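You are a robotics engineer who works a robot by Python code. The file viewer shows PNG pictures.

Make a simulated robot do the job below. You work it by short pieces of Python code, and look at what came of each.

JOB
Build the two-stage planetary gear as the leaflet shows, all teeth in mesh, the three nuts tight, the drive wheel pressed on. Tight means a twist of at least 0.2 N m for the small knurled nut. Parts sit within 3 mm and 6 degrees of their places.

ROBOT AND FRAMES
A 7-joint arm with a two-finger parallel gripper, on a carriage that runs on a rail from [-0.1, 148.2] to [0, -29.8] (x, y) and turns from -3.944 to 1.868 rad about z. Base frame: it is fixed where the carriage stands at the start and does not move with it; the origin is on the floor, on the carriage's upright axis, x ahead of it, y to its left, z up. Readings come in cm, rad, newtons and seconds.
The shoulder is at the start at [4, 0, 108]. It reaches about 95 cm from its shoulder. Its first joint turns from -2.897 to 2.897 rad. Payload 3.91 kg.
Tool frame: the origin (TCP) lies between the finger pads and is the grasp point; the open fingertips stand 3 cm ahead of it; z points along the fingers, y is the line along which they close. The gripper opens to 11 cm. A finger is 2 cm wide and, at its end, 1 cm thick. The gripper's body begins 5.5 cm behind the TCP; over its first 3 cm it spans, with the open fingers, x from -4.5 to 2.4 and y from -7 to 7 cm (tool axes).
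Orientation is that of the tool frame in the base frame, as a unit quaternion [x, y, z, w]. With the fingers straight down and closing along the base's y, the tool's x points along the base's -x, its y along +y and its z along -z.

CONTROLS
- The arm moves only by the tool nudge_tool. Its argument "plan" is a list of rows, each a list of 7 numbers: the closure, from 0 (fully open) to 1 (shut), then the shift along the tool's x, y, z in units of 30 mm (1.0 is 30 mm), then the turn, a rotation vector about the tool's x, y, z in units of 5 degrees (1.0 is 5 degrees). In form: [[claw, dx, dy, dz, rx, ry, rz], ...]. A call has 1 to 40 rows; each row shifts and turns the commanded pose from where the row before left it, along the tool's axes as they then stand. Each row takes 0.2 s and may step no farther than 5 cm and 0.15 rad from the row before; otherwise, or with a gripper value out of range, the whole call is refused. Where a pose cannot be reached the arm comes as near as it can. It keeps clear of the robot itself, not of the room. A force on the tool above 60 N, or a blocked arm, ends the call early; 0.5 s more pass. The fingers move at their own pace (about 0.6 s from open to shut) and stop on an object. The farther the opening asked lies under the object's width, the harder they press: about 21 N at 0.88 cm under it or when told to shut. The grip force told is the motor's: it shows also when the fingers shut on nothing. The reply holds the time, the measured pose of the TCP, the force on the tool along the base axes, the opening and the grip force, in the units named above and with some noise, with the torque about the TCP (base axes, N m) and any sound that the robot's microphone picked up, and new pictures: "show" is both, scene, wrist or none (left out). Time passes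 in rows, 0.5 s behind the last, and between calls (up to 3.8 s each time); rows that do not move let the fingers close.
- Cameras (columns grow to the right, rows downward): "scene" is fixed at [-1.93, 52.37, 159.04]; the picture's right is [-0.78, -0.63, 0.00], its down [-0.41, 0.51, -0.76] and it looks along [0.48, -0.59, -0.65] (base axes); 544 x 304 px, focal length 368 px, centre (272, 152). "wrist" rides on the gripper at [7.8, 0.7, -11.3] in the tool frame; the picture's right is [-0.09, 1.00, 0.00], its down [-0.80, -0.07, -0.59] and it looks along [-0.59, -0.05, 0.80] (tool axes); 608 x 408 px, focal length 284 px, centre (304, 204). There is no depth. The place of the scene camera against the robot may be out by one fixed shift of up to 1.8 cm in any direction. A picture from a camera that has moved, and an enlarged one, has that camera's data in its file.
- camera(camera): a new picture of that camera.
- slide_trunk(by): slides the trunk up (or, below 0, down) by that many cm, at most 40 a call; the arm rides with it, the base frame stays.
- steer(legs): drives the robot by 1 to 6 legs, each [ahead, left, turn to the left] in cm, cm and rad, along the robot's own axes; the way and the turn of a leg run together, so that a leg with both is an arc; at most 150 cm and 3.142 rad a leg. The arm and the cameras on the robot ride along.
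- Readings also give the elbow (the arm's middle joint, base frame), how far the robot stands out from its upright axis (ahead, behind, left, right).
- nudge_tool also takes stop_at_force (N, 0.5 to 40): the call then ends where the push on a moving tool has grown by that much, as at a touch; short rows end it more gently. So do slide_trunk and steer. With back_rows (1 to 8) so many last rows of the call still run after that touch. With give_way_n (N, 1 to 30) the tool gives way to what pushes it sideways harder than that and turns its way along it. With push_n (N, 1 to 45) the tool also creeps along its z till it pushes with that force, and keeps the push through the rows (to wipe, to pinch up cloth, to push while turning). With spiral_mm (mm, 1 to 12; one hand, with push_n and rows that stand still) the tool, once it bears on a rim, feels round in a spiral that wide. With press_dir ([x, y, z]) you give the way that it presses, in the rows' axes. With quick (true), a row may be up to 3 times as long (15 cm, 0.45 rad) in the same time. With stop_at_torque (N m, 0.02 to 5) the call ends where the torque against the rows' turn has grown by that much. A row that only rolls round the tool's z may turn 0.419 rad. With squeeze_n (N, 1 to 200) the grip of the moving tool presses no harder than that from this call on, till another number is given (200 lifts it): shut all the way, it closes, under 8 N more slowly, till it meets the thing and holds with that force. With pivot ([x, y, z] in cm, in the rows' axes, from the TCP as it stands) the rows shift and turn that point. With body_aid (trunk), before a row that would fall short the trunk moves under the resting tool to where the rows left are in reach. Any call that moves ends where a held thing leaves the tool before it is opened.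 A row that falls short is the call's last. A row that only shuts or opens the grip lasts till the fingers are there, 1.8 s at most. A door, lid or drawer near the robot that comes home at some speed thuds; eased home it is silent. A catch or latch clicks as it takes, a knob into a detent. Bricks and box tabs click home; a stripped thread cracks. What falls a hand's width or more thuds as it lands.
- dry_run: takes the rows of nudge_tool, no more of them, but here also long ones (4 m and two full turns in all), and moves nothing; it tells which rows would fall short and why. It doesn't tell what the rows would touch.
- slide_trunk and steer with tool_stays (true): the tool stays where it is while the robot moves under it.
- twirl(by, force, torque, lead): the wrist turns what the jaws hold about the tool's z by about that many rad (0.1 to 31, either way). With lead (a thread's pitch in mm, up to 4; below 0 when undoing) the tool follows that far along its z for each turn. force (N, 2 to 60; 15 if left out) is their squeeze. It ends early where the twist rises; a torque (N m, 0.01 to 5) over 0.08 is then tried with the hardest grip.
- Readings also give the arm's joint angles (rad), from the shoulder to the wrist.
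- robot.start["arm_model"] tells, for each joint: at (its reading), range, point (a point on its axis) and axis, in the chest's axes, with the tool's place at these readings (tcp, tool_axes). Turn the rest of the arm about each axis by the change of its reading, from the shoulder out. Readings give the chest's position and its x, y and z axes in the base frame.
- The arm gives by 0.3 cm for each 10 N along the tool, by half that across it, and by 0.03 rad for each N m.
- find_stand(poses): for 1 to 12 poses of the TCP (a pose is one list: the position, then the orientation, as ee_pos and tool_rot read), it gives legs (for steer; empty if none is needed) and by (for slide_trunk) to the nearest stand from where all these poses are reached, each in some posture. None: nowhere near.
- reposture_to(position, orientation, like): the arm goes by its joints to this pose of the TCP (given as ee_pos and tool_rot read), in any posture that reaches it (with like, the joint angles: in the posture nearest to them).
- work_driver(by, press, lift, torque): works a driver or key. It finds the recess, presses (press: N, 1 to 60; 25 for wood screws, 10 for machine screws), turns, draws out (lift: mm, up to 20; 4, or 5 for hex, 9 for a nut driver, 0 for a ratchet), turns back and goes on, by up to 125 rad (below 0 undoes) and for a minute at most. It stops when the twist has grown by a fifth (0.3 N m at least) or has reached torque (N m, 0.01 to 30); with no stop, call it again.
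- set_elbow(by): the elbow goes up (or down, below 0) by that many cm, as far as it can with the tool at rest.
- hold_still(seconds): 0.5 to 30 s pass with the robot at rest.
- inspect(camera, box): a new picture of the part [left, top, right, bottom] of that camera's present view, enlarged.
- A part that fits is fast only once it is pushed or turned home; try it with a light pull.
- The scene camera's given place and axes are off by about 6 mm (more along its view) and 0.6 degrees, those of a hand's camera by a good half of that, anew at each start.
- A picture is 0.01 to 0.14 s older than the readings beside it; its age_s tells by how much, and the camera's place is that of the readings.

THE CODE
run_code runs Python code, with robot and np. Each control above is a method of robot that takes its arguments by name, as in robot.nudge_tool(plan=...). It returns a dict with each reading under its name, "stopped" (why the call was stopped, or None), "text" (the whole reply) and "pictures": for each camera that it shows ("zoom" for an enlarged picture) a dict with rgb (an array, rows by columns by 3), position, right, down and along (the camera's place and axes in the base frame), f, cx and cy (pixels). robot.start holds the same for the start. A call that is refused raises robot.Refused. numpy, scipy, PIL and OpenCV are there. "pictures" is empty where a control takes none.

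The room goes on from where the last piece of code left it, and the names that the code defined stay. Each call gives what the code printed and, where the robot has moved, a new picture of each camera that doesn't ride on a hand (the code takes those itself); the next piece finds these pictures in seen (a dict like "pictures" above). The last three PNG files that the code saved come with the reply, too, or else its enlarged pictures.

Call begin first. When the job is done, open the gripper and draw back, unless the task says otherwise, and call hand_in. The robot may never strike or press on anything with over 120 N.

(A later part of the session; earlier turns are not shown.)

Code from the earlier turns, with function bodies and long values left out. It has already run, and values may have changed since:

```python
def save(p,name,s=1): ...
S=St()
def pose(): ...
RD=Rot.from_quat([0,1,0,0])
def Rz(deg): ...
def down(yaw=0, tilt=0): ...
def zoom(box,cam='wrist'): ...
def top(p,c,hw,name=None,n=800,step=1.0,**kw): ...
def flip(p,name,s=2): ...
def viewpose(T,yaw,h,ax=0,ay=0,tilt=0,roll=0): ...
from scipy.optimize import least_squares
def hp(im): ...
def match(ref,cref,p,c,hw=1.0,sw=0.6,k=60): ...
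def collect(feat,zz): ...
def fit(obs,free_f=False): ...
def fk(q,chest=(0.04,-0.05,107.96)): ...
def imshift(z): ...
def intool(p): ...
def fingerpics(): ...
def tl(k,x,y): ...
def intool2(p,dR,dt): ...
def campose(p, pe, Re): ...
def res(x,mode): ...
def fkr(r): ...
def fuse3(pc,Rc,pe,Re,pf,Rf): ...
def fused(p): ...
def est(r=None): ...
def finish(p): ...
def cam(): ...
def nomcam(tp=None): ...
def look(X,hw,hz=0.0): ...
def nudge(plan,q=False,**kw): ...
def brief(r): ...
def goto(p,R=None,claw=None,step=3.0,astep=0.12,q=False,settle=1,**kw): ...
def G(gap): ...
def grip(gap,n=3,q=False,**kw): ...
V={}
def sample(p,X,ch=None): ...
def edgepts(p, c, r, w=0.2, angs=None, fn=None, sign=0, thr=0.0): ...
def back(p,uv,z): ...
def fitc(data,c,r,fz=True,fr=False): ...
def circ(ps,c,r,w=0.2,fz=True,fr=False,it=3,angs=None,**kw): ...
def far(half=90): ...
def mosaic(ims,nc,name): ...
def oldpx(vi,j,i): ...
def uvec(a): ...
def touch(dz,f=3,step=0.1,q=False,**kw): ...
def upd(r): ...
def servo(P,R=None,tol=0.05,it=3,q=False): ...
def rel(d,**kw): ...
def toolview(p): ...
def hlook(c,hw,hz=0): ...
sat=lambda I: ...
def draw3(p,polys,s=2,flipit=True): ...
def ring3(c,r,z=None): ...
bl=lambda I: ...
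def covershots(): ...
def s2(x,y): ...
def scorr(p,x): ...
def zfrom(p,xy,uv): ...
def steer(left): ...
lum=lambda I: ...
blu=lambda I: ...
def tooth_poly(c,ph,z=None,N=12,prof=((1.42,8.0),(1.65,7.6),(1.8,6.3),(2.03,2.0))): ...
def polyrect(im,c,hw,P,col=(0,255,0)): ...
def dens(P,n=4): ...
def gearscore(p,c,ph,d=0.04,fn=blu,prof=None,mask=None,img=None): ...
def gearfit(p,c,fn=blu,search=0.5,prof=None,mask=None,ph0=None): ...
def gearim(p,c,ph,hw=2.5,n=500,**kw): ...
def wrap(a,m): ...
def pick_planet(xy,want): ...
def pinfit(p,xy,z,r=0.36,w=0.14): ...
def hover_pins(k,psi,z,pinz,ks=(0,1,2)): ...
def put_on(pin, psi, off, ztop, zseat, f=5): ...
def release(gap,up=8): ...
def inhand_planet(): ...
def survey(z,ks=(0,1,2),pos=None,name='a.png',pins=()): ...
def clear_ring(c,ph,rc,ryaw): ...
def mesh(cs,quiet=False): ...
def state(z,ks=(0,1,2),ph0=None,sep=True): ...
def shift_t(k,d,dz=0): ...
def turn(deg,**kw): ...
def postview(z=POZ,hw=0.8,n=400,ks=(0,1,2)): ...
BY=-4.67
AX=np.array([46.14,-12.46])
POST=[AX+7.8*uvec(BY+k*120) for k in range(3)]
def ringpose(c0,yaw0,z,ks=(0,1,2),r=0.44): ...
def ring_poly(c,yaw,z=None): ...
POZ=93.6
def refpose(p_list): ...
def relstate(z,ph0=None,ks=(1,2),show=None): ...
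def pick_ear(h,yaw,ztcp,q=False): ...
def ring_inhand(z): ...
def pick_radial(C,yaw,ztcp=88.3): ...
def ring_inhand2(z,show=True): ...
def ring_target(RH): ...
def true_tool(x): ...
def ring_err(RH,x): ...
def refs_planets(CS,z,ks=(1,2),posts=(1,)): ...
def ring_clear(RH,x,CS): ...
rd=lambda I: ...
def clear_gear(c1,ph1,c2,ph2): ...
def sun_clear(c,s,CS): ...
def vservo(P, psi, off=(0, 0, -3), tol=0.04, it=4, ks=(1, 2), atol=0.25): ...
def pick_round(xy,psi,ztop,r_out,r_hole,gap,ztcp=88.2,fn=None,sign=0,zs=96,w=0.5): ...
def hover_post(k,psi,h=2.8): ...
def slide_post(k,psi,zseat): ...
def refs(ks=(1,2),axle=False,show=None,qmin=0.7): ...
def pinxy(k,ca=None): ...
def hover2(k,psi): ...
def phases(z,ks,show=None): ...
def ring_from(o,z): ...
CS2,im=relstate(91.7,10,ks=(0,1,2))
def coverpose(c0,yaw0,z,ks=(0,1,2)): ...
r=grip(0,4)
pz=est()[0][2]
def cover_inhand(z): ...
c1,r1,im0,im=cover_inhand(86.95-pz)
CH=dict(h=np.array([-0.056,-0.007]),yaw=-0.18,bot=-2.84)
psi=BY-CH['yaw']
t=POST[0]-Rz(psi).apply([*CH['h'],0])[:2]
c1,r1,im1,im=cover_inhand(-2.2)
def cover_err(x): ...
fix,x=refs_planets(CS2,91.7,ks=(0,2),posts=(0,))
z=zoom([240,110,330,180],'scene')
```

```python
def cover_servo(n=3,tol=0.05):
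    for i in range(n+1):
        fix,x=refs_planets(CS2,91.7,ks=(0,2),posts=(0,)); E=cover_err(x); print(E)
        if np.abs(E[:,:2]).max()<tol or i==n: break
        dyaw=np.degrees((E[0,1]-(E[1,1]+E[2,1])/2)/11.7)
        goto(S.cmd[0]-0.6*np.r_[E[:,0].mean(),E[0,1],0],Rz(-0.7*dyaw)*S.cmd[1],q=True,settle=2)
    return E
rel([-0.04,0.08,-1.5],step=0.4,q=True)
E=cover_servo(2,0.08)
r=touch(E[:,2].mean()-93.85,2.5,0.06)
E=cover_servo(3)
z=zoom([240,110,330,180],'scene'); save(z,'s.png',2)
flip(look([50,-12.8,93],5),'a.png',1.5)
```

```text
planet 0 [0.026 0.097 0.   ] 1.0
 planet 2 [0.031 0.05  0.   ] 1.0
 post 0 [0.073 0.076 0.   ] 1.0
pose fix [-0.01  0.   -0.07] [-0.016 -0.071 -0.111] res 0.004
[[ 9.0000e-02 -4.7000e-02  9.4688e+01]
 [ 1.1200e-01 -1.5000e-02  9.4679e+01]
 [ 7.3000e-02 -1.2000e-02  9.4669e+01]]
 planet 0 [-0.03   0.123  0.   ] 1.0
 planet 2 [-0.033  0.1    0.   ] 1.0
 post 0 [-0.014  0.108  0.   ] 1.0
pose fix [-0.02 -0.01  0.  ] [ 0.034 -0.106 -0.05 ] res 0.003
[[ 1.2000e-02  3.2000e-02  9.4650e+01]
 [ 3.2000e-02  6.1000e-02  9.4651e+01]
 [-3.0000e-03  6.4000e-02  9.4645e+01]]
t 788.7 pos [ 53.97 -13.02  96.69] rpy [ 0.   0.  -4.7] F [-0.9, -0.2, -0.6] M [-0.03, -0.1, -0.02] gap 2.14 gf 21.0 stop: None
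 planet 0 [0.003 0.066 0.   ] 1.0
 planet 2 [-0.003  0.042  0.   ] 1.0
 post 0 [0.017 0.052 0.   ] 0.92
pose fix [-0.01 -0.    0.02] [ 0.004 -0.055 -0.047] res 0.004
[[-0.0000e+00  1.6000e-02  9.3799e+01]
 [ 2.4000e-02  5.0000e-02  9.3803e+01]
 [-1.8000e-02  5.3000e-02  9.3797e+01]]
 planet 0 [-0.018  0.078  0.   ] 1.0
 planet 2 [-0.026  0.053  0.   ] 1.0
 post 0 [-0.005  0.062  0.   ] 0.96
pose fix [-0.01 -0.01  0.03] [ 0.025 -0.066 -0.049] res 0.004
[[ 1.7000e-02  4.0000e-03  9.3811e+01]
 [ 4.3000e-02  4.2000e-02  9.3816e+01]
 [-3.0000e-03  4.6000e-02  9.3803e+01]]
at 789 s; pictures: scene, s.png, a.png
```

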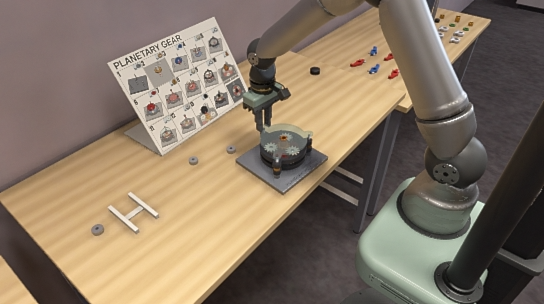

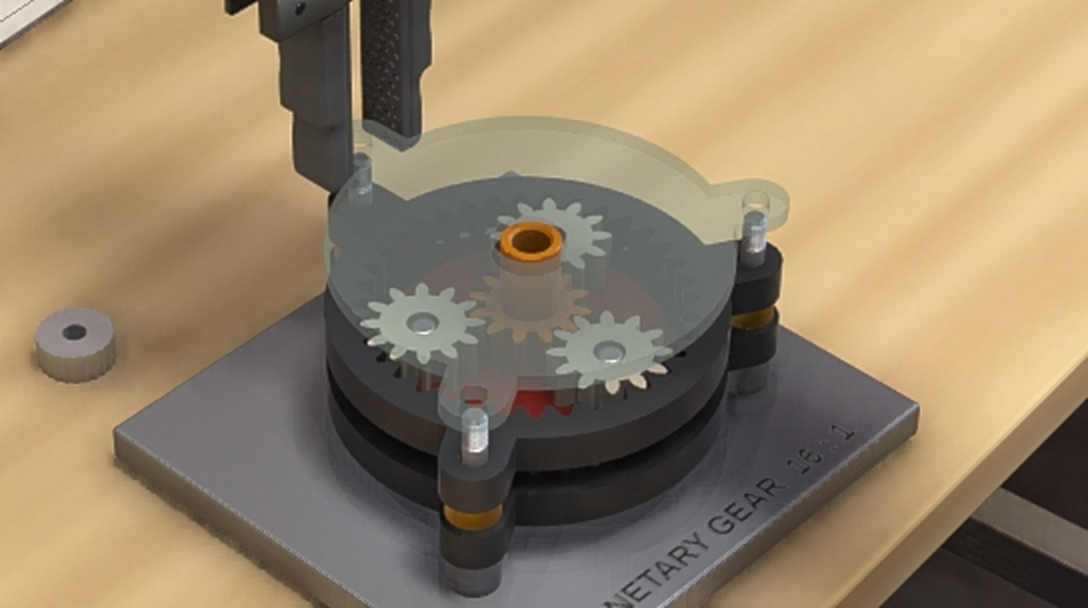

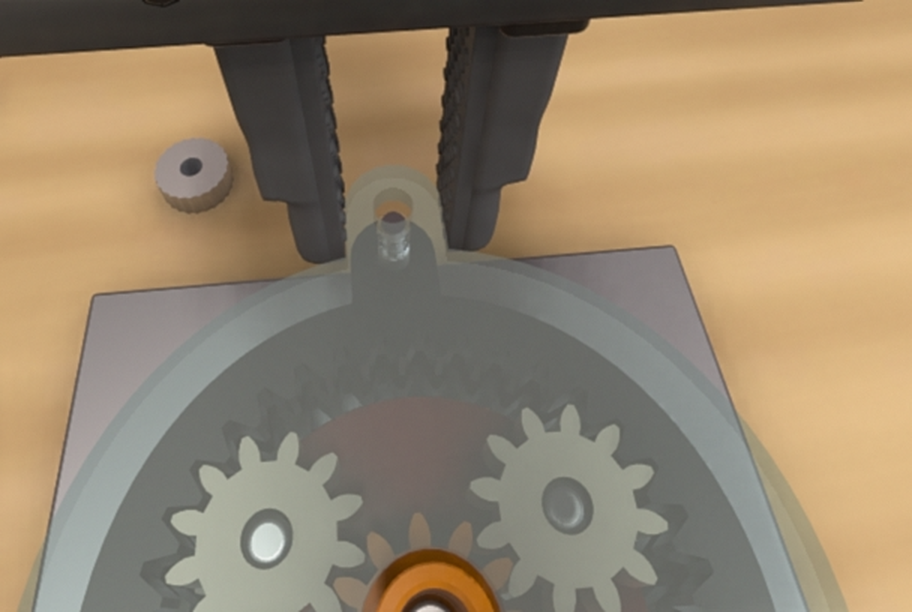

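```python
r=touch(1.0,3,0.05)
z=zoom([240,110,330,180],'scene'); save(z,'s.png',2)
c1,r1,im1,im=cover_inhand(-2.2)
if not r['stopped'] and abs(r1-6.665)<0.04:
    r=touch(1.1,3,0.05)
    z=zoom([240,110,330,180],'scene'); save(z,'s2.png',2)
    c1,r1,im1,im=cover_inhand(-2.2)
```

```text
t 793.7 pos [ 53.94 -13.01  95.71] rpy [ 0.  -0.  -4.7] F [-0.2, 0.1, -1.7] M [-0.01, -0.05, -0.03] gap 2.14 gf 21.6 stop: None
outer [-7.808  0.01  -2.2  ] 6.641 0.75
t 798.5 pos [ 54.   -13.03  94.95] rpy [ 0.1 -0.  -4.6] F [0.3, -0.1, 0.6] M [0.01, -0.05, 0.02] gap 2.14 gf 21.1 stop: stopped in row 22: the force on the tool changed by as much as was asked; the commanded pose now lies on the row's line, as far along as the tool got
    stopped in row 22: the force on the tool changed by as much as was asked; the commanded pose now lies on the row's line, as far along as the tool got
outer [-7.864  0.012 -2.2  ] 6.67 0.8
at 799 s; pictures: scene, s.png, s2.png
```

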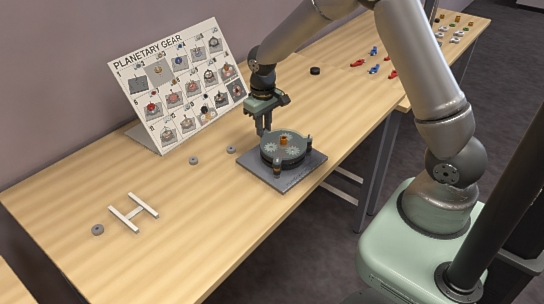

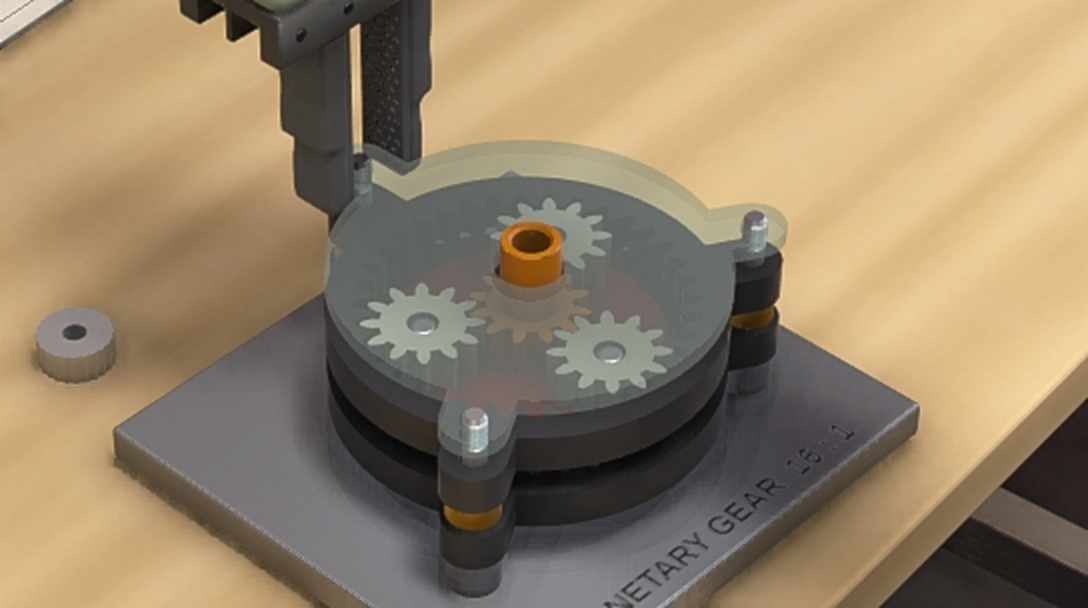

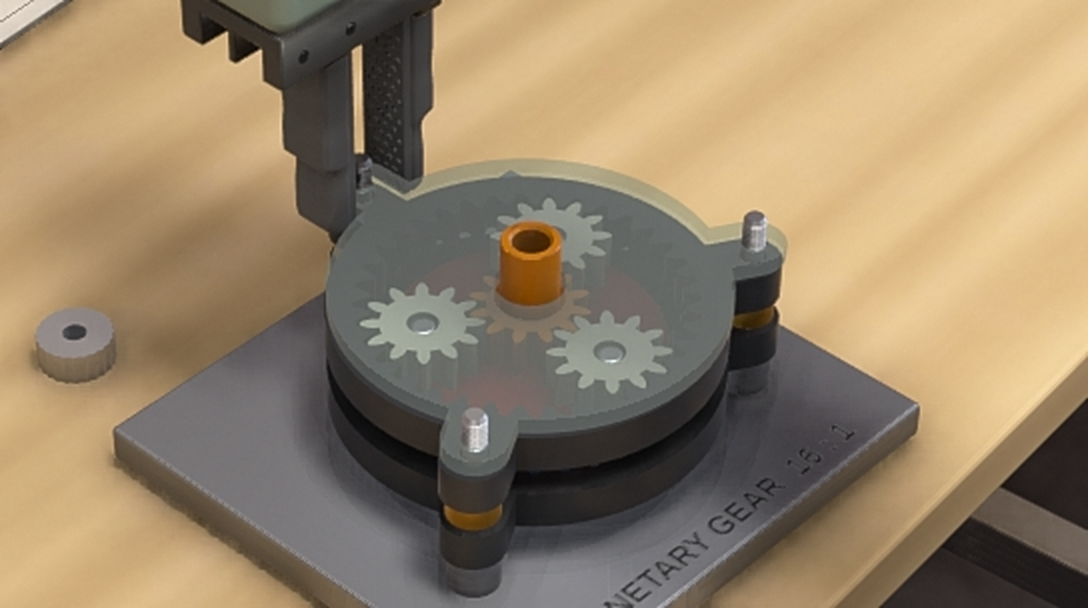

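```python
release(3.2,7)
z=zoom([240,110,330,180],'scene'); save(z,'s.png',2)
goto([POST[0][0]-3.5,POST[0][1],98.3],down(BY),claw=G(8),q=True)
p=look([*POST[0],92.6],0.6,1); V['thr']=p
im=draw3(p,[ring3(POST[0],0.3,POZ),ring3(POST[0],0.455,92.4)]+[(np.array([[*(POST[0]-0.4*uvec(BY)+s*0.06*uvec(BY+90)),POZ-0.2-0.125*i] for s in(-1,1)]),(255,0,0)) for i in range(8)]); save(im,'a.png')
```

```text
at 803 s; pictures: scene, s.png, a.png
```

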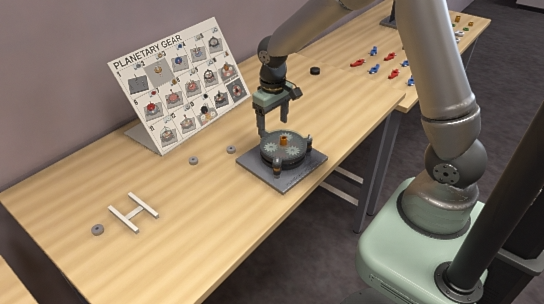

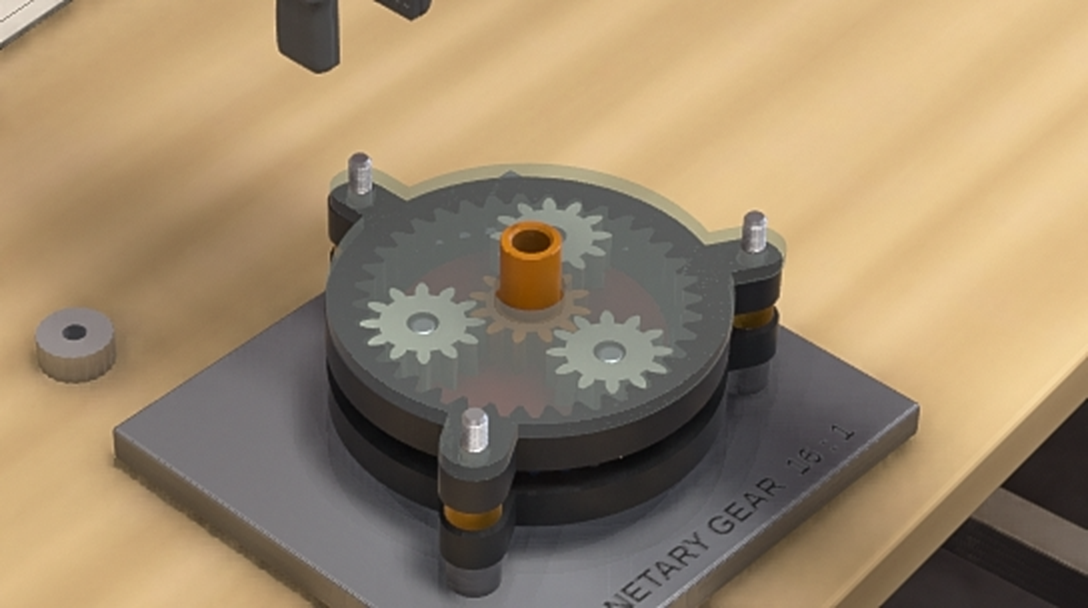

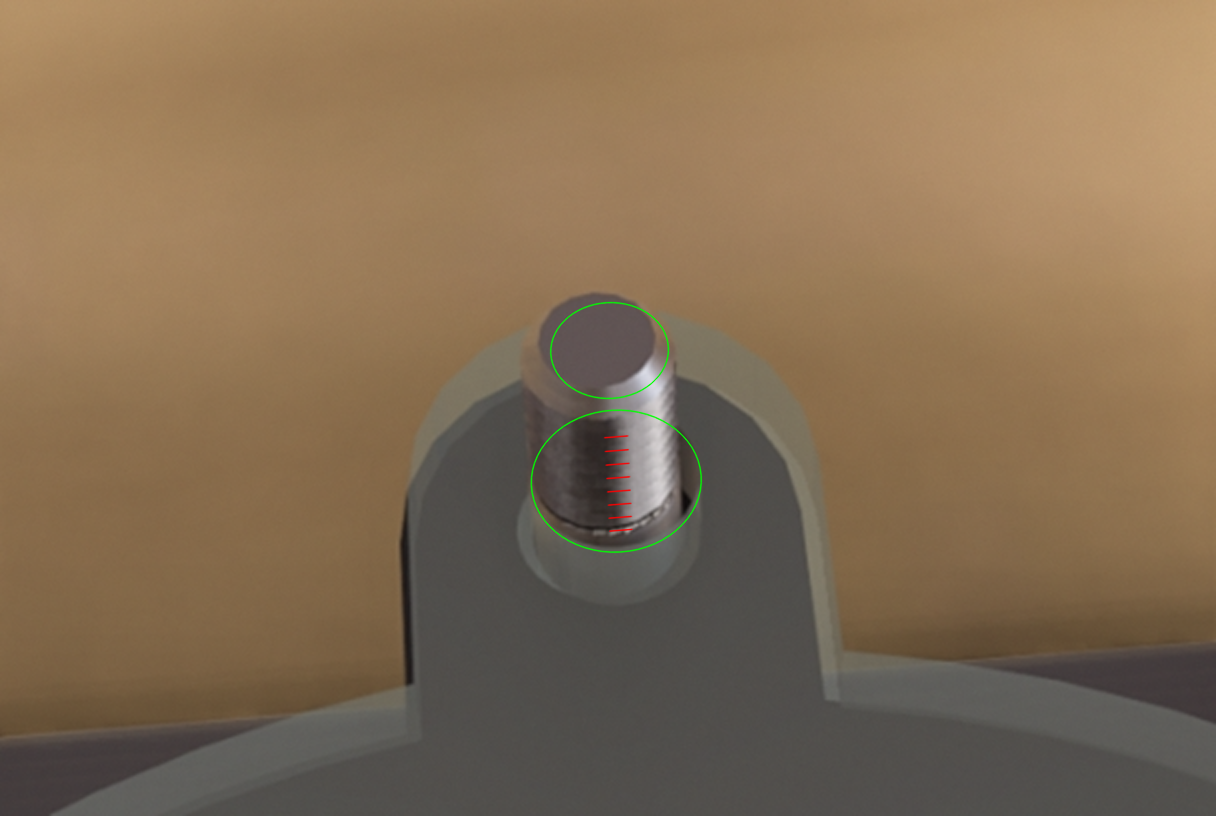

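```python
def pick_nut(xy,psi):
    goto([*S.cmd[0][:2],max(S.cmd[0][2],101)],q=True)
    goto([xy[0],xy[1],S.cmd[0][2]],down(psi),claw=G(6),q=True)
    goto([xy[0],xy[1],93.5],q=True)
    p=look([*xy,86.2],2.0); c,r_,qq=circ(p,[*xy,86.2],1.37,w=0.5,fr=True,it=4,fn=sat,sign=1,angs=far(85))
    c2,r2,q2=circ(p,c,0.43,w=0.12,fr=True,it=3)
    print('nut',np.round(c,2),round(qq,2),'hole',np.round(c2-c,2),round(q2,2))
    im0=top(p,[*xy,86.2],2,n=500,step=.5,circles=[(c[0],c[1],1.37),(c2[0],c2[1],r2)]); save(im0,'pick.png')
    assert q2>0.7
    goto([c2[0],c2[1],90.7],claw=G(4.2),q=True)
    servo([c2[0],c2[1],89.5],down(psi),q=True)
    r=touch(1.2,3,0.15,q=True); assert not r['stopped']
    r=grip(0,4); pz=est()[0][2]
    rel([0,0,1.5],step=0.5,q=True); rel([0,0,9],q=True)
    z=86.2-pz; ht,_=hlook([0,0,z],1.8)
    c,r_,qq=circ(ht,[0,0,z],0.43,w=0.25,fr=False,it=4); print('in hand',np.round(c,3),round(r_,3),round(qq,2))
    S.held=dict(c=c,bot=85.0-pz)
    return [im0,top(ht,c,1.8,n=500,step=.5,circles=[(c[0],c[1],1.4),(c[0],c[1],r_)])]
ims=pick_nut((61.7,-6.4),0)
goto([*S.cmd[0][:2],101],q=True)
ims.append(hover_post(0,BY,3.6)); mosaic(ims,3,'a.png')
print(S.last['text'])
```

```text
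nut [61.66 -6.37 86.2 ] 0.97 hole [-0. -0.  0.] 0.99
t 811.1 pos [61.64 -6.42 88.28] rpy [-0.2 -0.1  0. ] F [0.23, -0.04, 0.01] M [0.0, 0.0, -0.01] gap 2.69 gf 21.4 stop: None
in hand [-0.    -0.006 -2.082] 0.436 0.83
pose fix [-0.01  0.   -0.02] [-0.006 -0.03  -0.001] res 0.0
  err [ 0.152 -0.039  0.059] rot [-0.07  0.03 -0.15]
pose fix [-0.01  0.02 -0.04] [-0.07  -0.04  -0.027] res 0.001
  err [ 0.025 -0.009 -0.062] rot [-0.07  0.13 -0.21]
pose fix [-0.01  0.02 -0.04] [-0.069 -0.041 -0.027] res 0.001
t: 816.9
ee_pos: [53.97, -13.21, 100.54]
tool_rot: [0.039, 0.999, 0.001, 0.001]
ft_force: [0.6, 0.1, -0.6]
mean force: [-0.06, -0.22, -0.34]
moment: [0.04, -0.02, 0.01]
finger_gap: 2.69
gripper_force: 21.0
joint angles: [-0.023, 0.443, 0.028, 1.808, -0.014, 0.888, 0.134]
elbow: [23.51, -14.82, 140.67]
joints allow a turn about the tool's z of: [3.665, -4.014]
trunk travel left (down, up): [-52.5, 6.5]
robot x, y, heading: [0.41, -15.37, -0.002]
stands out: [58.8, 20.9, 184.6, 35.4]
chest position: [-0.05, -15.34, 108.07]
chest axes: [[1.0, 0.0001, 0.0], [-0.0001, 1.0, 0.0], [0.0, 0.0, 1.0]]
at 817 s; pictures: scene, pick.png, a.png
```

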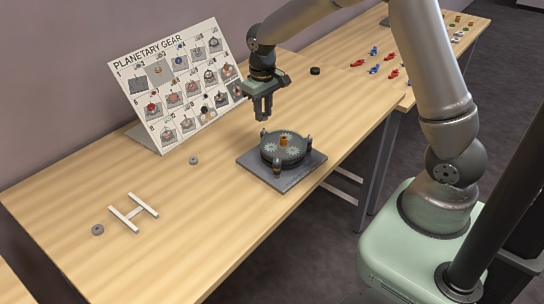

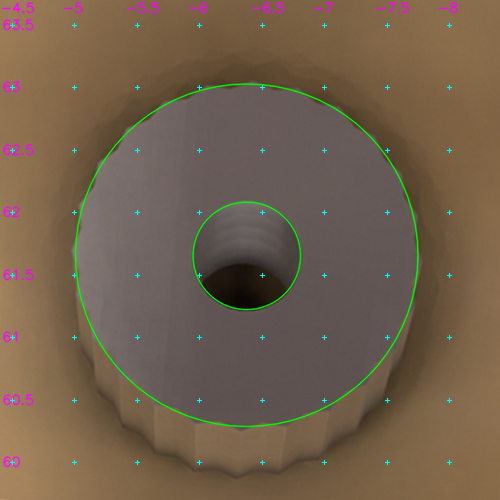

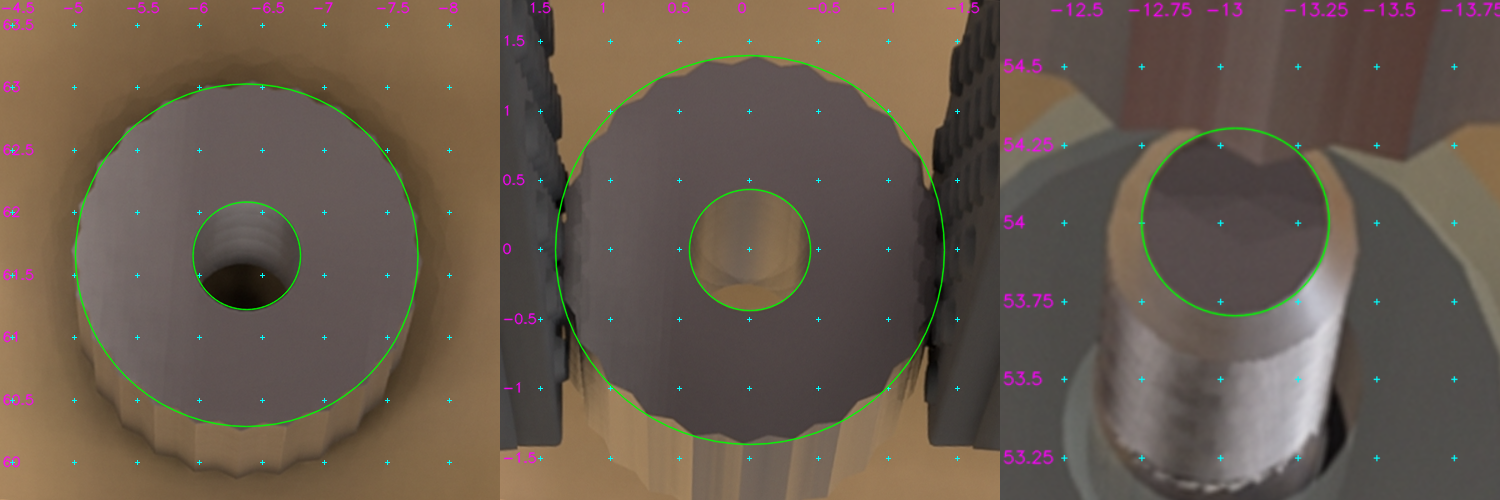

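```python
def spin(deg,step=20,**kw):
    # turn about the tool's z; positive = clockwise from above (tightening)
    n=int(np.ceil(abs(deg)/step)); return nudge([[S.claw,0,0,0,0,0,deg/n/5]]*n+[[S.claw,0,0,0,0,0,0]]*kw.pop('settle',0),**kw)
spin(-140,q=True,settle=2); print(S.last['joint angles'])
psi=BY+140
e,rv,x=vservo(np.r_[POST[0],POZ+3.8-S.held['bot']],psi,(0,0,-3.28),tol=0.05,it=3,ks=(0,),atol=1)
sh=[]; refs((0,),False,sh); save(sh[0],'b.png')
rel([0,0,-3.4],step=0.8)
r=touch(1.2,4,0.04)
r=upd(robot.hold_still(seconds=1)); brief(r)
print('nut bottom rel. post top',est()[0][2]+S.held['bot']-POZ)
z=zoom([240,110,330,180],'scene'); save(z,'s.png',2)
```

```text
[0.387, 0.503, 0.559, 1.81, -0.326, 0.92, -2.049]
pose fix [ 0.01 -0.   -0.04] [0.022 0.051 0.01 ] res 0.0
  err [-0.074 -0.177  0.28 ] rot [-0.08  0.07 -0.16]
post 0 poor 0.56
  err [-0.019  0.141 -0.005] rot [-0.03  0.15  0.03]
pose fix [-0.03 -0.01  0.03] [ 0.031 -0.105 -0.043] res 0.001
  err [0.025 0.122 0.117] rot [-0.06  0.06  0.03]
pose fix [-0.03 -0.01  0.03] [ 0.031 -0.096 -0.04 ] res 0.001
  err [-0.049  0.04   0.037] rot [-0.03  0.06  0.07]
pose fix [-0.03 -0.01  0.03] [ 0.031 -0.096 -0.04 ] res 0.001
t 822.3 pos [ 53.88 -12.94  97.39] rpy [-1.000e-01  0.000e+00  1.353e+02] F [-0.3, -0.7, -0.1] M [0.01, -0.02, 0.03] gap 2.69 gf 20.5 stop: None
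t 828.8 pos [ 53.89 -12.99  96.24] rpy [-1.000e-01  1.000e-01  1.353e+02] F [0.0, -0.3, 0.7] M [-0.02, 0.01, -0.02] gap 2.69 gf 20.9 stop: stopped in row 30: the force on the tool changed by as much as was asked; the commanded pose now lies on the row's line, as far along as the tool got
    stopped in row 30: the force on the tool changed by as much as was asked; the commanded pose now lies on the row's line, as far along as the tool got
t 829.8 pos [ 53.88 -12.99  96.24] rpy [-1.000e-01  1.000e-01  1.353e+02] F [0.17, -0.47, 0.01] M [-0.01, 0.0, -0.06] gap 2.69 gf 21.0 stop: None
nut bottom rel. post top -0.6374886445774166
at 830 s; pictures: scene, b.png, s.png
```

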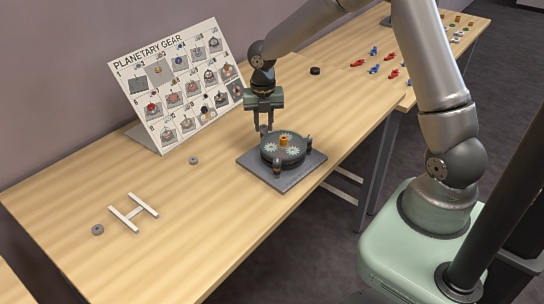

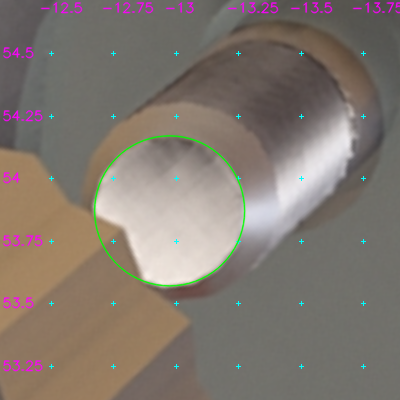

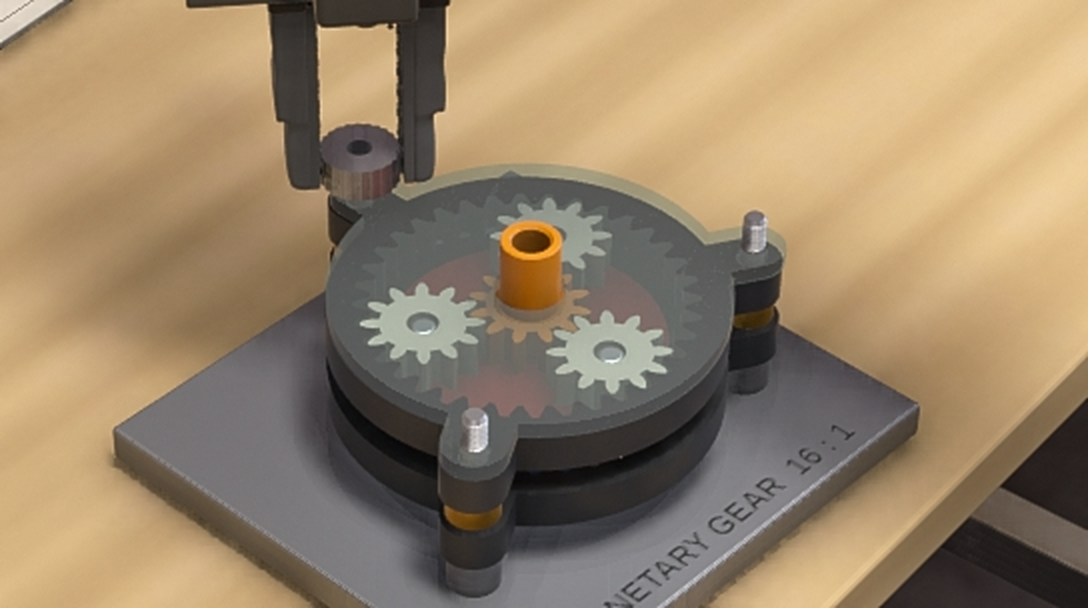

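```python
z0=est()[0][2]
r=spin(270,step=12,push_n=3,stop_at_torque=0.15)
r=upd(robot.hold_still(seconds=1)); brief(r); print(est()[0][2]-z0, r['joint angles'])
```

```text
t 834.8 pos [ 53.95 -12.99  96.19] rpy [-1.00e-01  2.00e-01 -1.35e+02] F [-0.2, 0.2, 0.5] M [-0.02, 0.02, 0.02] gap 2.69 gf 21.3 stop: None
t 835.8 pos [ 53.95 -12.99  96.19] rpy [  -0.     0.2 -134.8] F [-0.16, 0.41, -0.05] M [-0.01, 0.0, -0.03] gap 2.69 gf 21.3 stop: None
-0.05360537879481342 [-0.494, 0.581, -0.583, 1.843, 0.421, 0.841, 2.054]
at 836 s; pictures: scene
```

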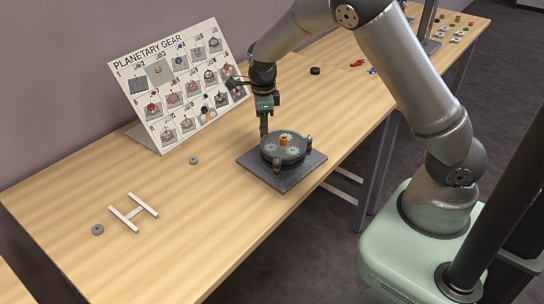

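```python
z0=est()[0][2]
r=nudge([[S.claw,0,0,-0.03/3,0,0,0]]*12,stop_at_force=3)
print(est()[0][2]-z0)
```

```text
t 837.8 pos [ 53.95 -12.99  96.2 ] rpy [  -0.     0.2 -134.8] F [-0.7, -0.1, -0.7] M [0.03, 0.04, -0.01] gap 2.69 gf 21.1 stop: stopped in row 8: the force on the tool changed by as much as was asked; the commanded pose now lies on the row's line, as far along as the tool got
    stopped in row 8: the force on the tool changed by as much as was asked; the commanded pose now lies on the row's line, as far along as the tool got
0.007500000506922788
at 838 s; pictures: scene
```

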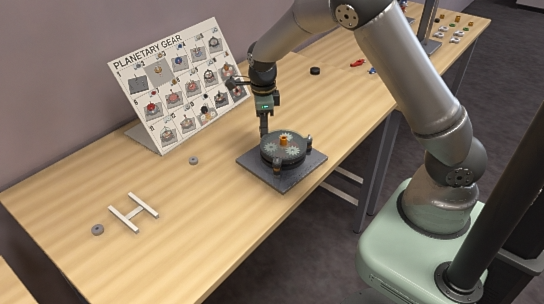

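```python
grip(3.7,q=True)
spin(-130,q=True,settle=2); brief(S.last); print(S.last['joint angles'])
def twirl(by,**kw):
    r=upd(robot.twirl(by=by,**kw)); S.cmd=est(); S.claw=G(r['finger_gap']); brief(r); return r
r=twirl(14,force=15,torque=0.3,lead=1.25)
z=zoom([240,110,330,180],'scene'); save(z,'s.png',2)
p=look([*POST[0],93],2,1); flip(p,'a.png',1.5)
```

```text
t 840.7 pos [ 53.86 -12.91  96.1 ] rpy [ 0.1  0.1 -4.3] F [0.56, -0.4, 0.3] M [-0.01, 0.0, 0.02] gap 3.68 gf 0.0 stop: None
[-0.079, 0.511, -0.04, 1.845, 0.03, 0.787, 0.098]
t 885.9 pos [ 53.93 -12.98  95.87] rpy [ -0.3   0.4 -87.4] F [0.13, 0.07, -0.07] M [0.02, 0.03, 0.01] gap 4.13 gf 0.1 stop: None
    fingers rolled: 13.998 | strokes: 6
at 886 s; pictures: scene, s.png, a.png
```

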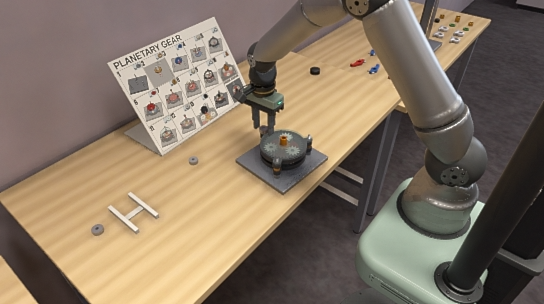

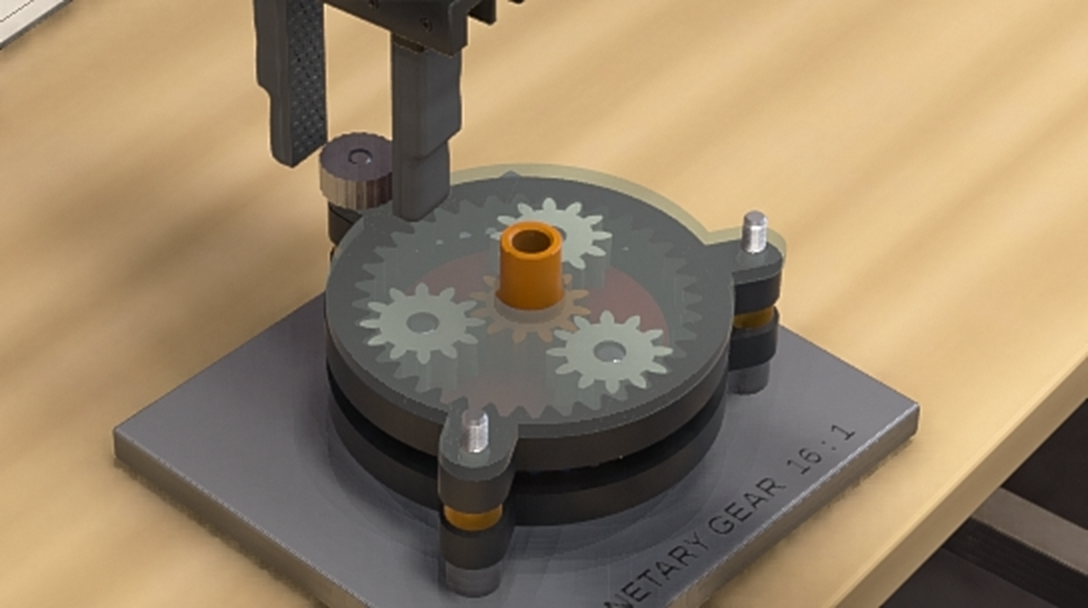

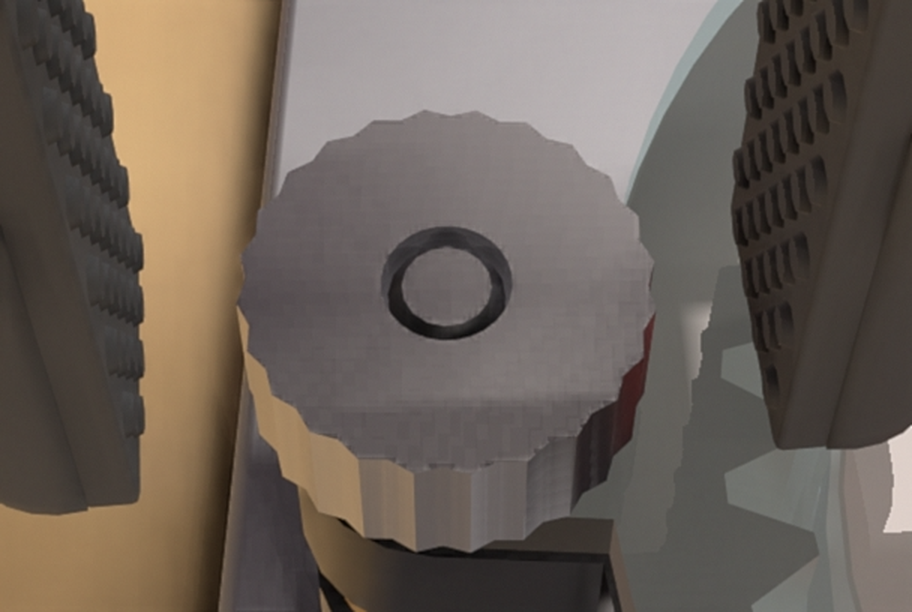

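```python
r=twirl(14,force=15,torque=0.3,lead=1.25)
z=zoom([240,110,330,180],'scene'); save(z,'s.png',2)
p=look([*POST[0],93],2,1); flip(p,'a.png',1.5)
```

```text
t 935.1 pos [ 53.98 -12.98  95.84] rpy [  -0.5    0.2 -169.8] F [0.3, 0.04, 0.36] M [0.0, -0.03, -0.02] gap 4.06 gf 0.2 stop: None
    fingers rolled: 13.998 | strokes: 6
at 935 s; pictures: scene, s.png, a.png
```

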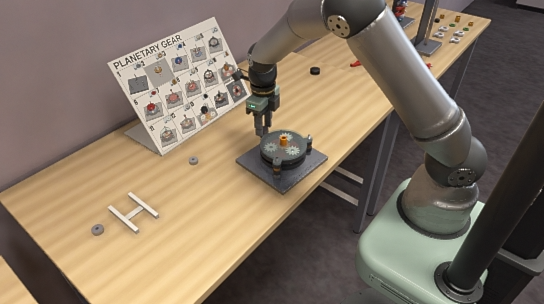

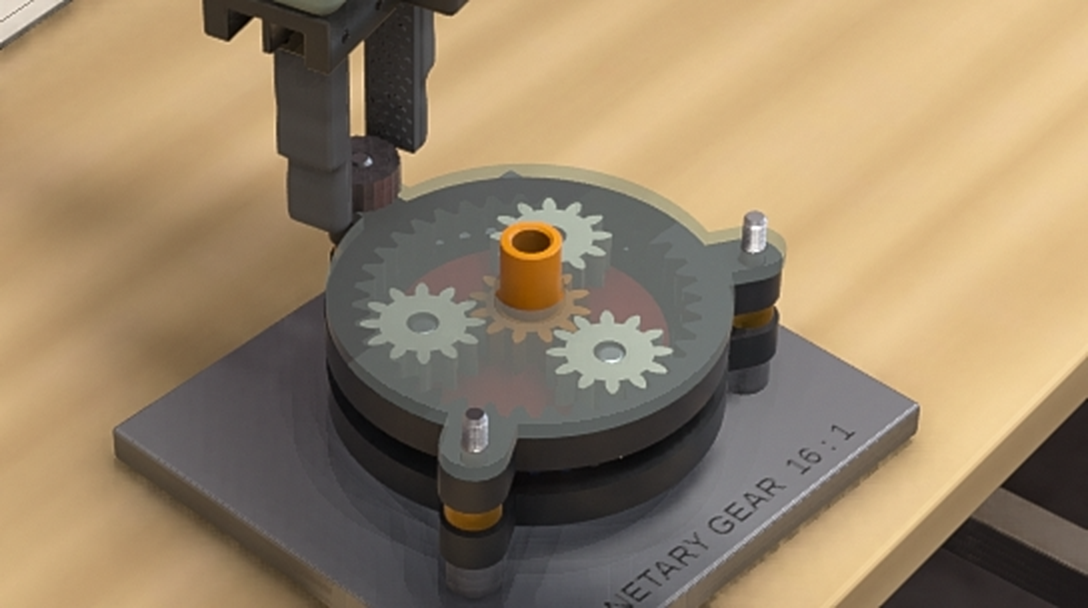

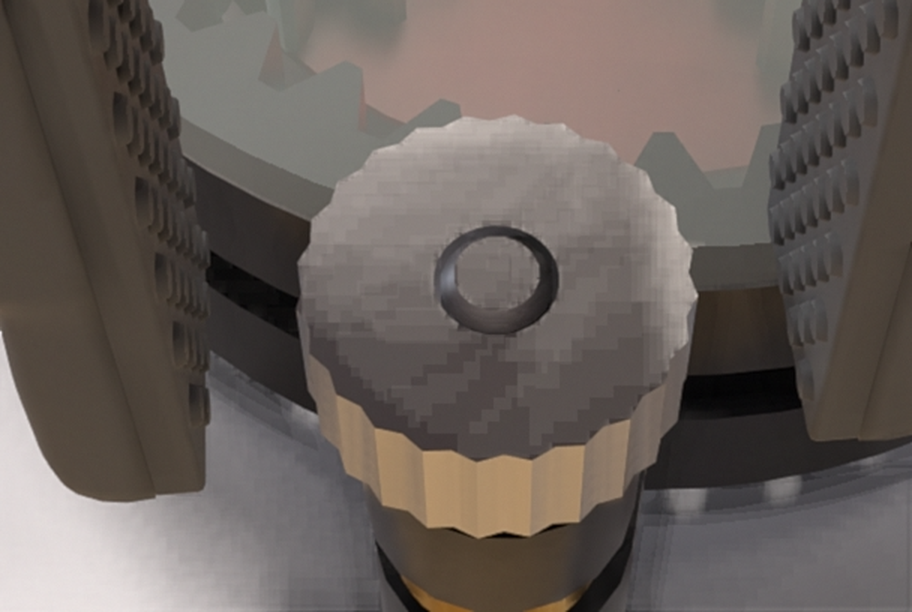

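```python
spin(-200,q=True,settle=2); 
e,rv,x=vservo(np.r_[POST[0],95.75],30,(0,0,-3),tol=0.05,it=2,ks=(0,),atol=1)
r=nudge([[1,0,0,0,0,0,0]]*5,squeeze_n=200)
def nutshot(z=-2.15):
    ht,_=hlook([0,0,z],1.8); return top(ht,[0,0,z],1.7,n=400,step=.5)
ims=[nutshot()]
for i in range(5):
    r=spin(12,step=3,stop_at_torque=0.3,settle=2); ims.append(nutshot())
    if r['stopped'] or abs(r['moment'][2])>0.28: break
mosaic(ims,3,'a.png')
```

```text
pose fix [-0.02  0.   -0.08] [ 0.013 -0.121 -0.026] res 0.001
  err [-0.069 -0.012  0.021] rot [-0.52 -0.36 -0.58]
pose fix [-0.01 -0.   -0.05] [ 0.011 -0.081 -0.016] res 0.001
  err [-0.028  0.022  0.024] rot [-0.57 -0.34  0.34]
t 939.7 pos [ 53.96 -12.99  95.75] rpy [ 0.7  0.  29.8] F [-0.59, 0.94, 0.14] M [0.04, 0.09, 0.01] gap 2.63 gf 20.9 stop: None
t 942.2 pos [ 53.97 -13.03  95.76] rpy [ 0.3  0.  18.1] F [0.86, -0.15, 0.22] M [0.0, 0.06, 0.15] gap 2.63 gf 21.2 stop: None
t 944.3 pos [ 53.96 -13.01  95.78] rpy [ 0.3 -0.2  6.2] F [0.15, -0.39, 0.1] M [0.0, 0.0, 0.21] gap 2.63 gf 21.4 stop: None
t 946.2 pos [ 53.93 -13.08  95.74] rpy [ 0.5  0.1 -5.7] F [0.02, -0.1, 0.45] M [-0.03, -0.02, 0.28] gap 2.63 gf 21.3 stop: None
t 947.5 pos [ 53.98 -13.08  95.77] rpy [  0.4  -0.  -18. ] F [-0.43, -0.36, 0.94] M [-0.04, 0.0, 0.11] gap 2.64 gf 21.0 stop: None
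t 949.2 pos [ 53.96 -13.03  95.74] rpy [  0.3   0.4 -29.7] F [0.26, 0.11, 0.06] M [-0.01, -0.05, 0.2] gap 2.59 gf 21.2 stop: None
at 949 s; pictures: scene, a.png
```

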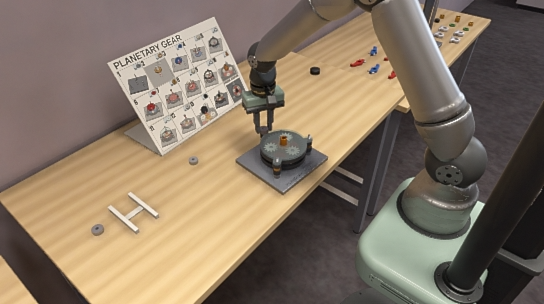

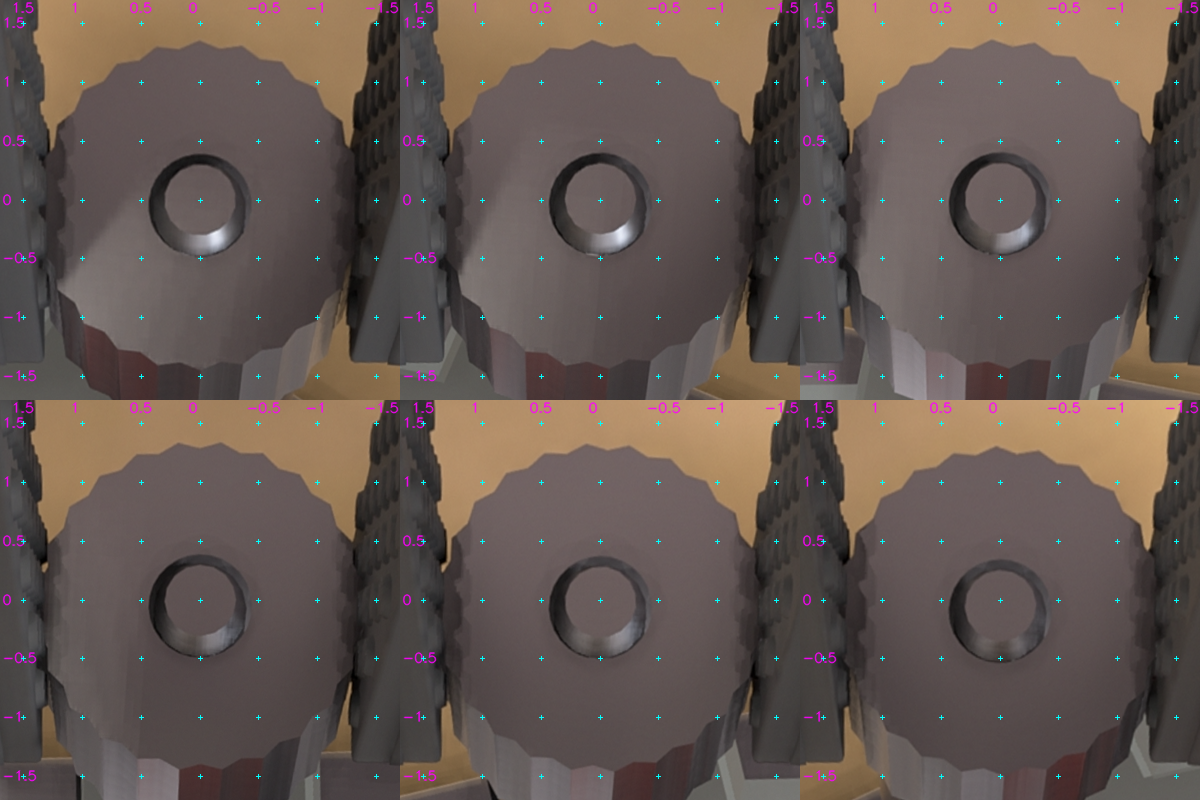

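```python
def knurl(z=-2.15):
    ht,_=hlook([0,0,z],1.8)
    c,r_,qq=circ(ht,[0,0,z],0.43,w=0.12,fr=True,it=2)
    a=np.arange(-45,45,0.5); uv=edgepts(ht,c,1.37,0.14,a)
    P=back(ht,uv,z)[:,:2]-c[:2]; an=np.degrees(np.arctan2(P[:,1],P[:,0])); rr=np.linalg.norm(P,axis=1)
    A=np.stack([np.ones_like(an),an,an**2,np.cos(np.radians(24*an)),np.sin(np.radians(24*an))],1)
    x=least_squares(lambda x:A@x-rr,np.r_[1.37,0,0,0,0],loss='cauchy',f_scale=0.02).x
    ph=np.degrees(np.arctan2(x[4],x[3]))/24
    yaw=(est()[1]*RD.inv()).as_euler('xyz',degrees=True)[2]
    return ph,(ph+yaw)%15,np.hypot(x[3],x[4])
def mz(n=4):
    v=[S.last['moment'][2]]+[upd(robot.hold_still(seconds=0.5))['moment'][2] for i in range(n-1)]
    return np.mean(v)
def tighten(steps,d=2.0,lim=0.4,n=4):
    out=[]
    for i in range(steps):
        r=spin(d,step=1,settle=1,q=True); m=mz(n); ph,w,amp=knurl()
        out.append((m,ph,w)); print('  Mz %.3f in-hand %.1f world %.1f amp %.3f gap %.2f F'%(m,ph,w,amp,r['finger_gap']),S.last.get('mean force'))
        if m>lim: break
    return np.array(out)
grip(3.7,q=True); print('zero',mz(8))
spin(-60,q=True,settle=2)
e,rv,x=vservo(np.r_[POST[0],95.65],30,(0,0,-3),tol=0.05,it=2,ks=(0,),atol=1)
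print(knurl())
r=nudge([[1,0,0,0,0,0,0]]*5); print(knurl(),mz())
o=tighten(16)
```

```text
zero 0.0025000000000000005
pose fix [-0.02  0.02 -0.03] [-0.065 -0.077 -0.055] res 0.001
  err [-0.012  0.019 -0.107] rot [-0.59 -0.07  0.02]
(np.float64(1.4522439400185245), np.float64(1.4620598317142424), np.float64(0.023975773560420525))
t 956.2 pos [ 53.98 -13.    95.82] rpy [ 0.6 -0.3 30. ] F [-0.52, 1.02, 0.11] M [0.01, -0.01, 0.04] gap 2.6 gf 20.9 stop: None
(np.float64(1.390828321471383), np.float64(1.404749438860538), np.float64(0.023652041003676804)) 0.0325
  Mz 0.208 in-hand 3.0 world 1.0 amp 0.024 gap 2.61 F [-0.09, 0.09, 0.12]
  Mz 0.223 in-hand 4.6 world 0.7 amp 0.024 gap 2.61 F [-0.04, 0.17, 0.38]
  Mz 0.200 in-hand 6.3 world 0.3 amp 0.024 gap 2.62 F [-0.51, -0.04, -0.11]
  Mz 0.183 in-hand -7.3 world 14.9 amp 0.024 gap 2.66 F [-0.09, 0.32, -0.16]
  Mz 0.160 in-hand -5.4 world 14.7 amp 0.024 gap 2.63 F [0.79, -0.01, 0.76]
  Mz 0.145 in-hand -3.8 world 14.4 amp 0.024 gap 2.64 F [0.23, 0.03, 0.12]
  Mz 0.115 in-hand -1.6 world 14.3 amp 0.024 gap 2.64 F [-0.19, 0.35, -0.2]
  Mz 0.145 in-hand 0.1 world 14.1 amp 0.024 gap 2.64 F [0.43, 0.22, 0.27]
  Mz 0.080 in-hand 1.9 world 14.1 amp 0.024 gap 2.64 F [0.18, 0.06, 0.08]
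  Mz 0.090 in-hand 4.0 world 13.9 amp 0.024 gap 2.63 F [-0.02, 0.21, 0.24]
  Mz 0.083 in-hand 5.9 world 13.9 amp 0.024 gap 2.65 F [0.18, -0.59, 0.11]
  Mz 0.058 in-hand -7.0 world 13.8 amp 0.024 gap 2.63 F [-0.3, 0.15, 0.03]
  Mz 0.035 in-hand -5.1 world 13.8 amp 0.024 gap 2.62 F [0.2, 0.05, 0.14]
  Mz 0.105 in-hand -3.2 world 13.8 amp 0.024 gap 2.60 F [-0.28, -0.23, -0.22]
  Mz 0.158 in-hand -1.3 world 13.7 amp 0.024 gap 2.60 F [0.12, -0.08, -0.01]
  Mz 0.155 in-hand 0.1 world 13.3 amp 0.024 gap 2.59 F [0.22, 0.15, 0.44]
at 993 s; pictures: scene, 1290_zoom.png, 1295_zoom.png, 1300_zoom.png
```

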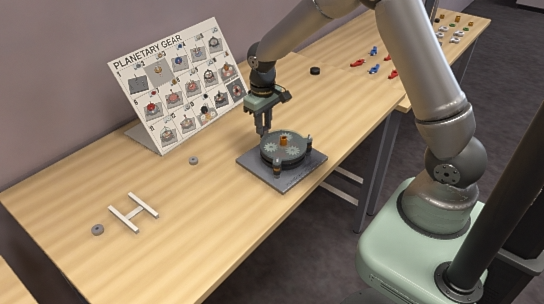

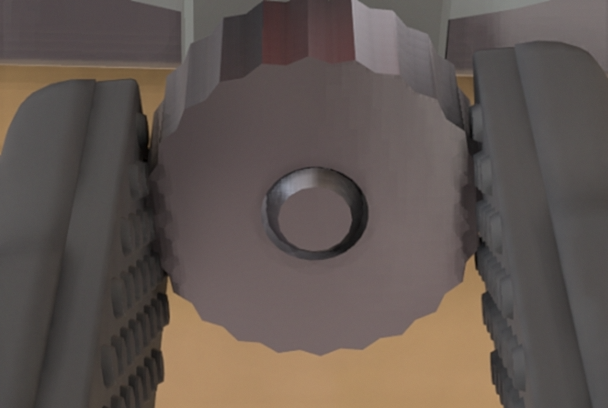

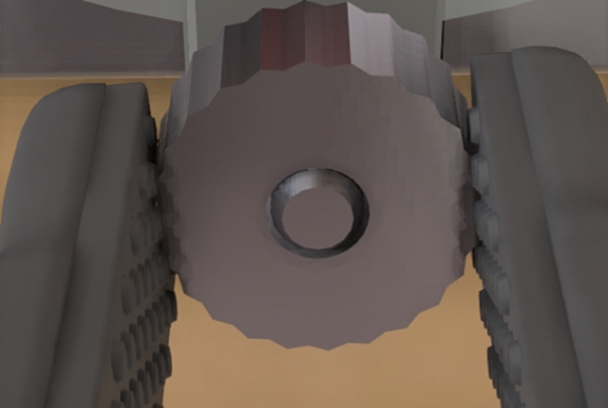

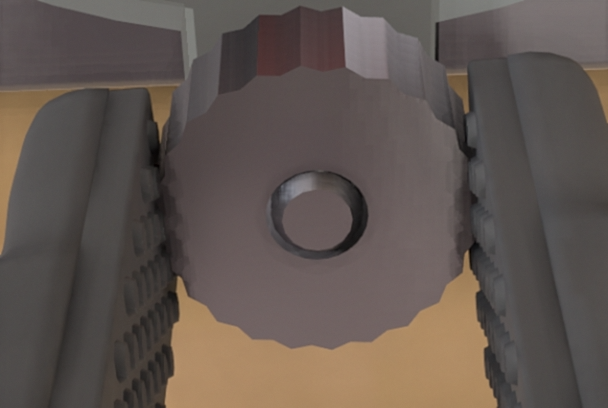

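```python
def yaw_now(): return (est()[1]*RD.inv()).as_euler('xyz',degrees=True)[2]
def strokes(w,n=4,deg=10,step=2.5,k=0):
    # w: the nut's knurl angle in the world, mod 30, at which the pads lie on flats
    for i in range(n):
        grip(3.5,2,q=True)
        y=yaw_now(); d=wrap(y-(w+1.5),30)
        if d>0: d-=30
        if d>-4: d-=30 if y<-20 else 0
        spin(d,q=True,settle=1)
        nudge([[1,0,0,0,0,0,0]]*3,q=True)
        r=spin(deg,step=step,q=True); m=r['moment'][2]
        ph,ww,amp=knurl(); dw=wrap(ww-w,15); w+=dw
        print('  stroke %d: Mz %.2f nut moved %.1f  world %.1f gap %.2f'%(i,m,-dw,w,r['finger_gap']),r['ft_force'])
    return w
w0=strokes(-1.7,6)
```

```text
stroke 0: Mz 0.20 nut moved 0.2  world -1.9 gap 2.65 [0.0, 0.2, 0.1]
  stroke 1: Mz 0.24 nut moved 0.3  world -2.1 gap 2.63 [0.5, -0.4, 1.2]
  stroke 2: Mz 0.22 nut moved 0.1  world -2.3 gap 2.63 [0.9, -0.4, 0.3]
  stroke 3: Mz 0.25 nut moved 0.4  world -2.7 gap 2.66 [1.0, -0.5, -0.9]
  stroke 4: Mz 0.23 nut moved 0.4  world -3.0 gap 2.66 [0.3, -0.3, -0.3]
  stroke 5: Mz 0.25 nut moved 0.3  world -3.3 gap 2.67 [0.8, -0.3, -0.5]
at 1015 s; pictures: scene, 1321_zoom.png, 1326_zoom.png, 1331_zoom.png
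```

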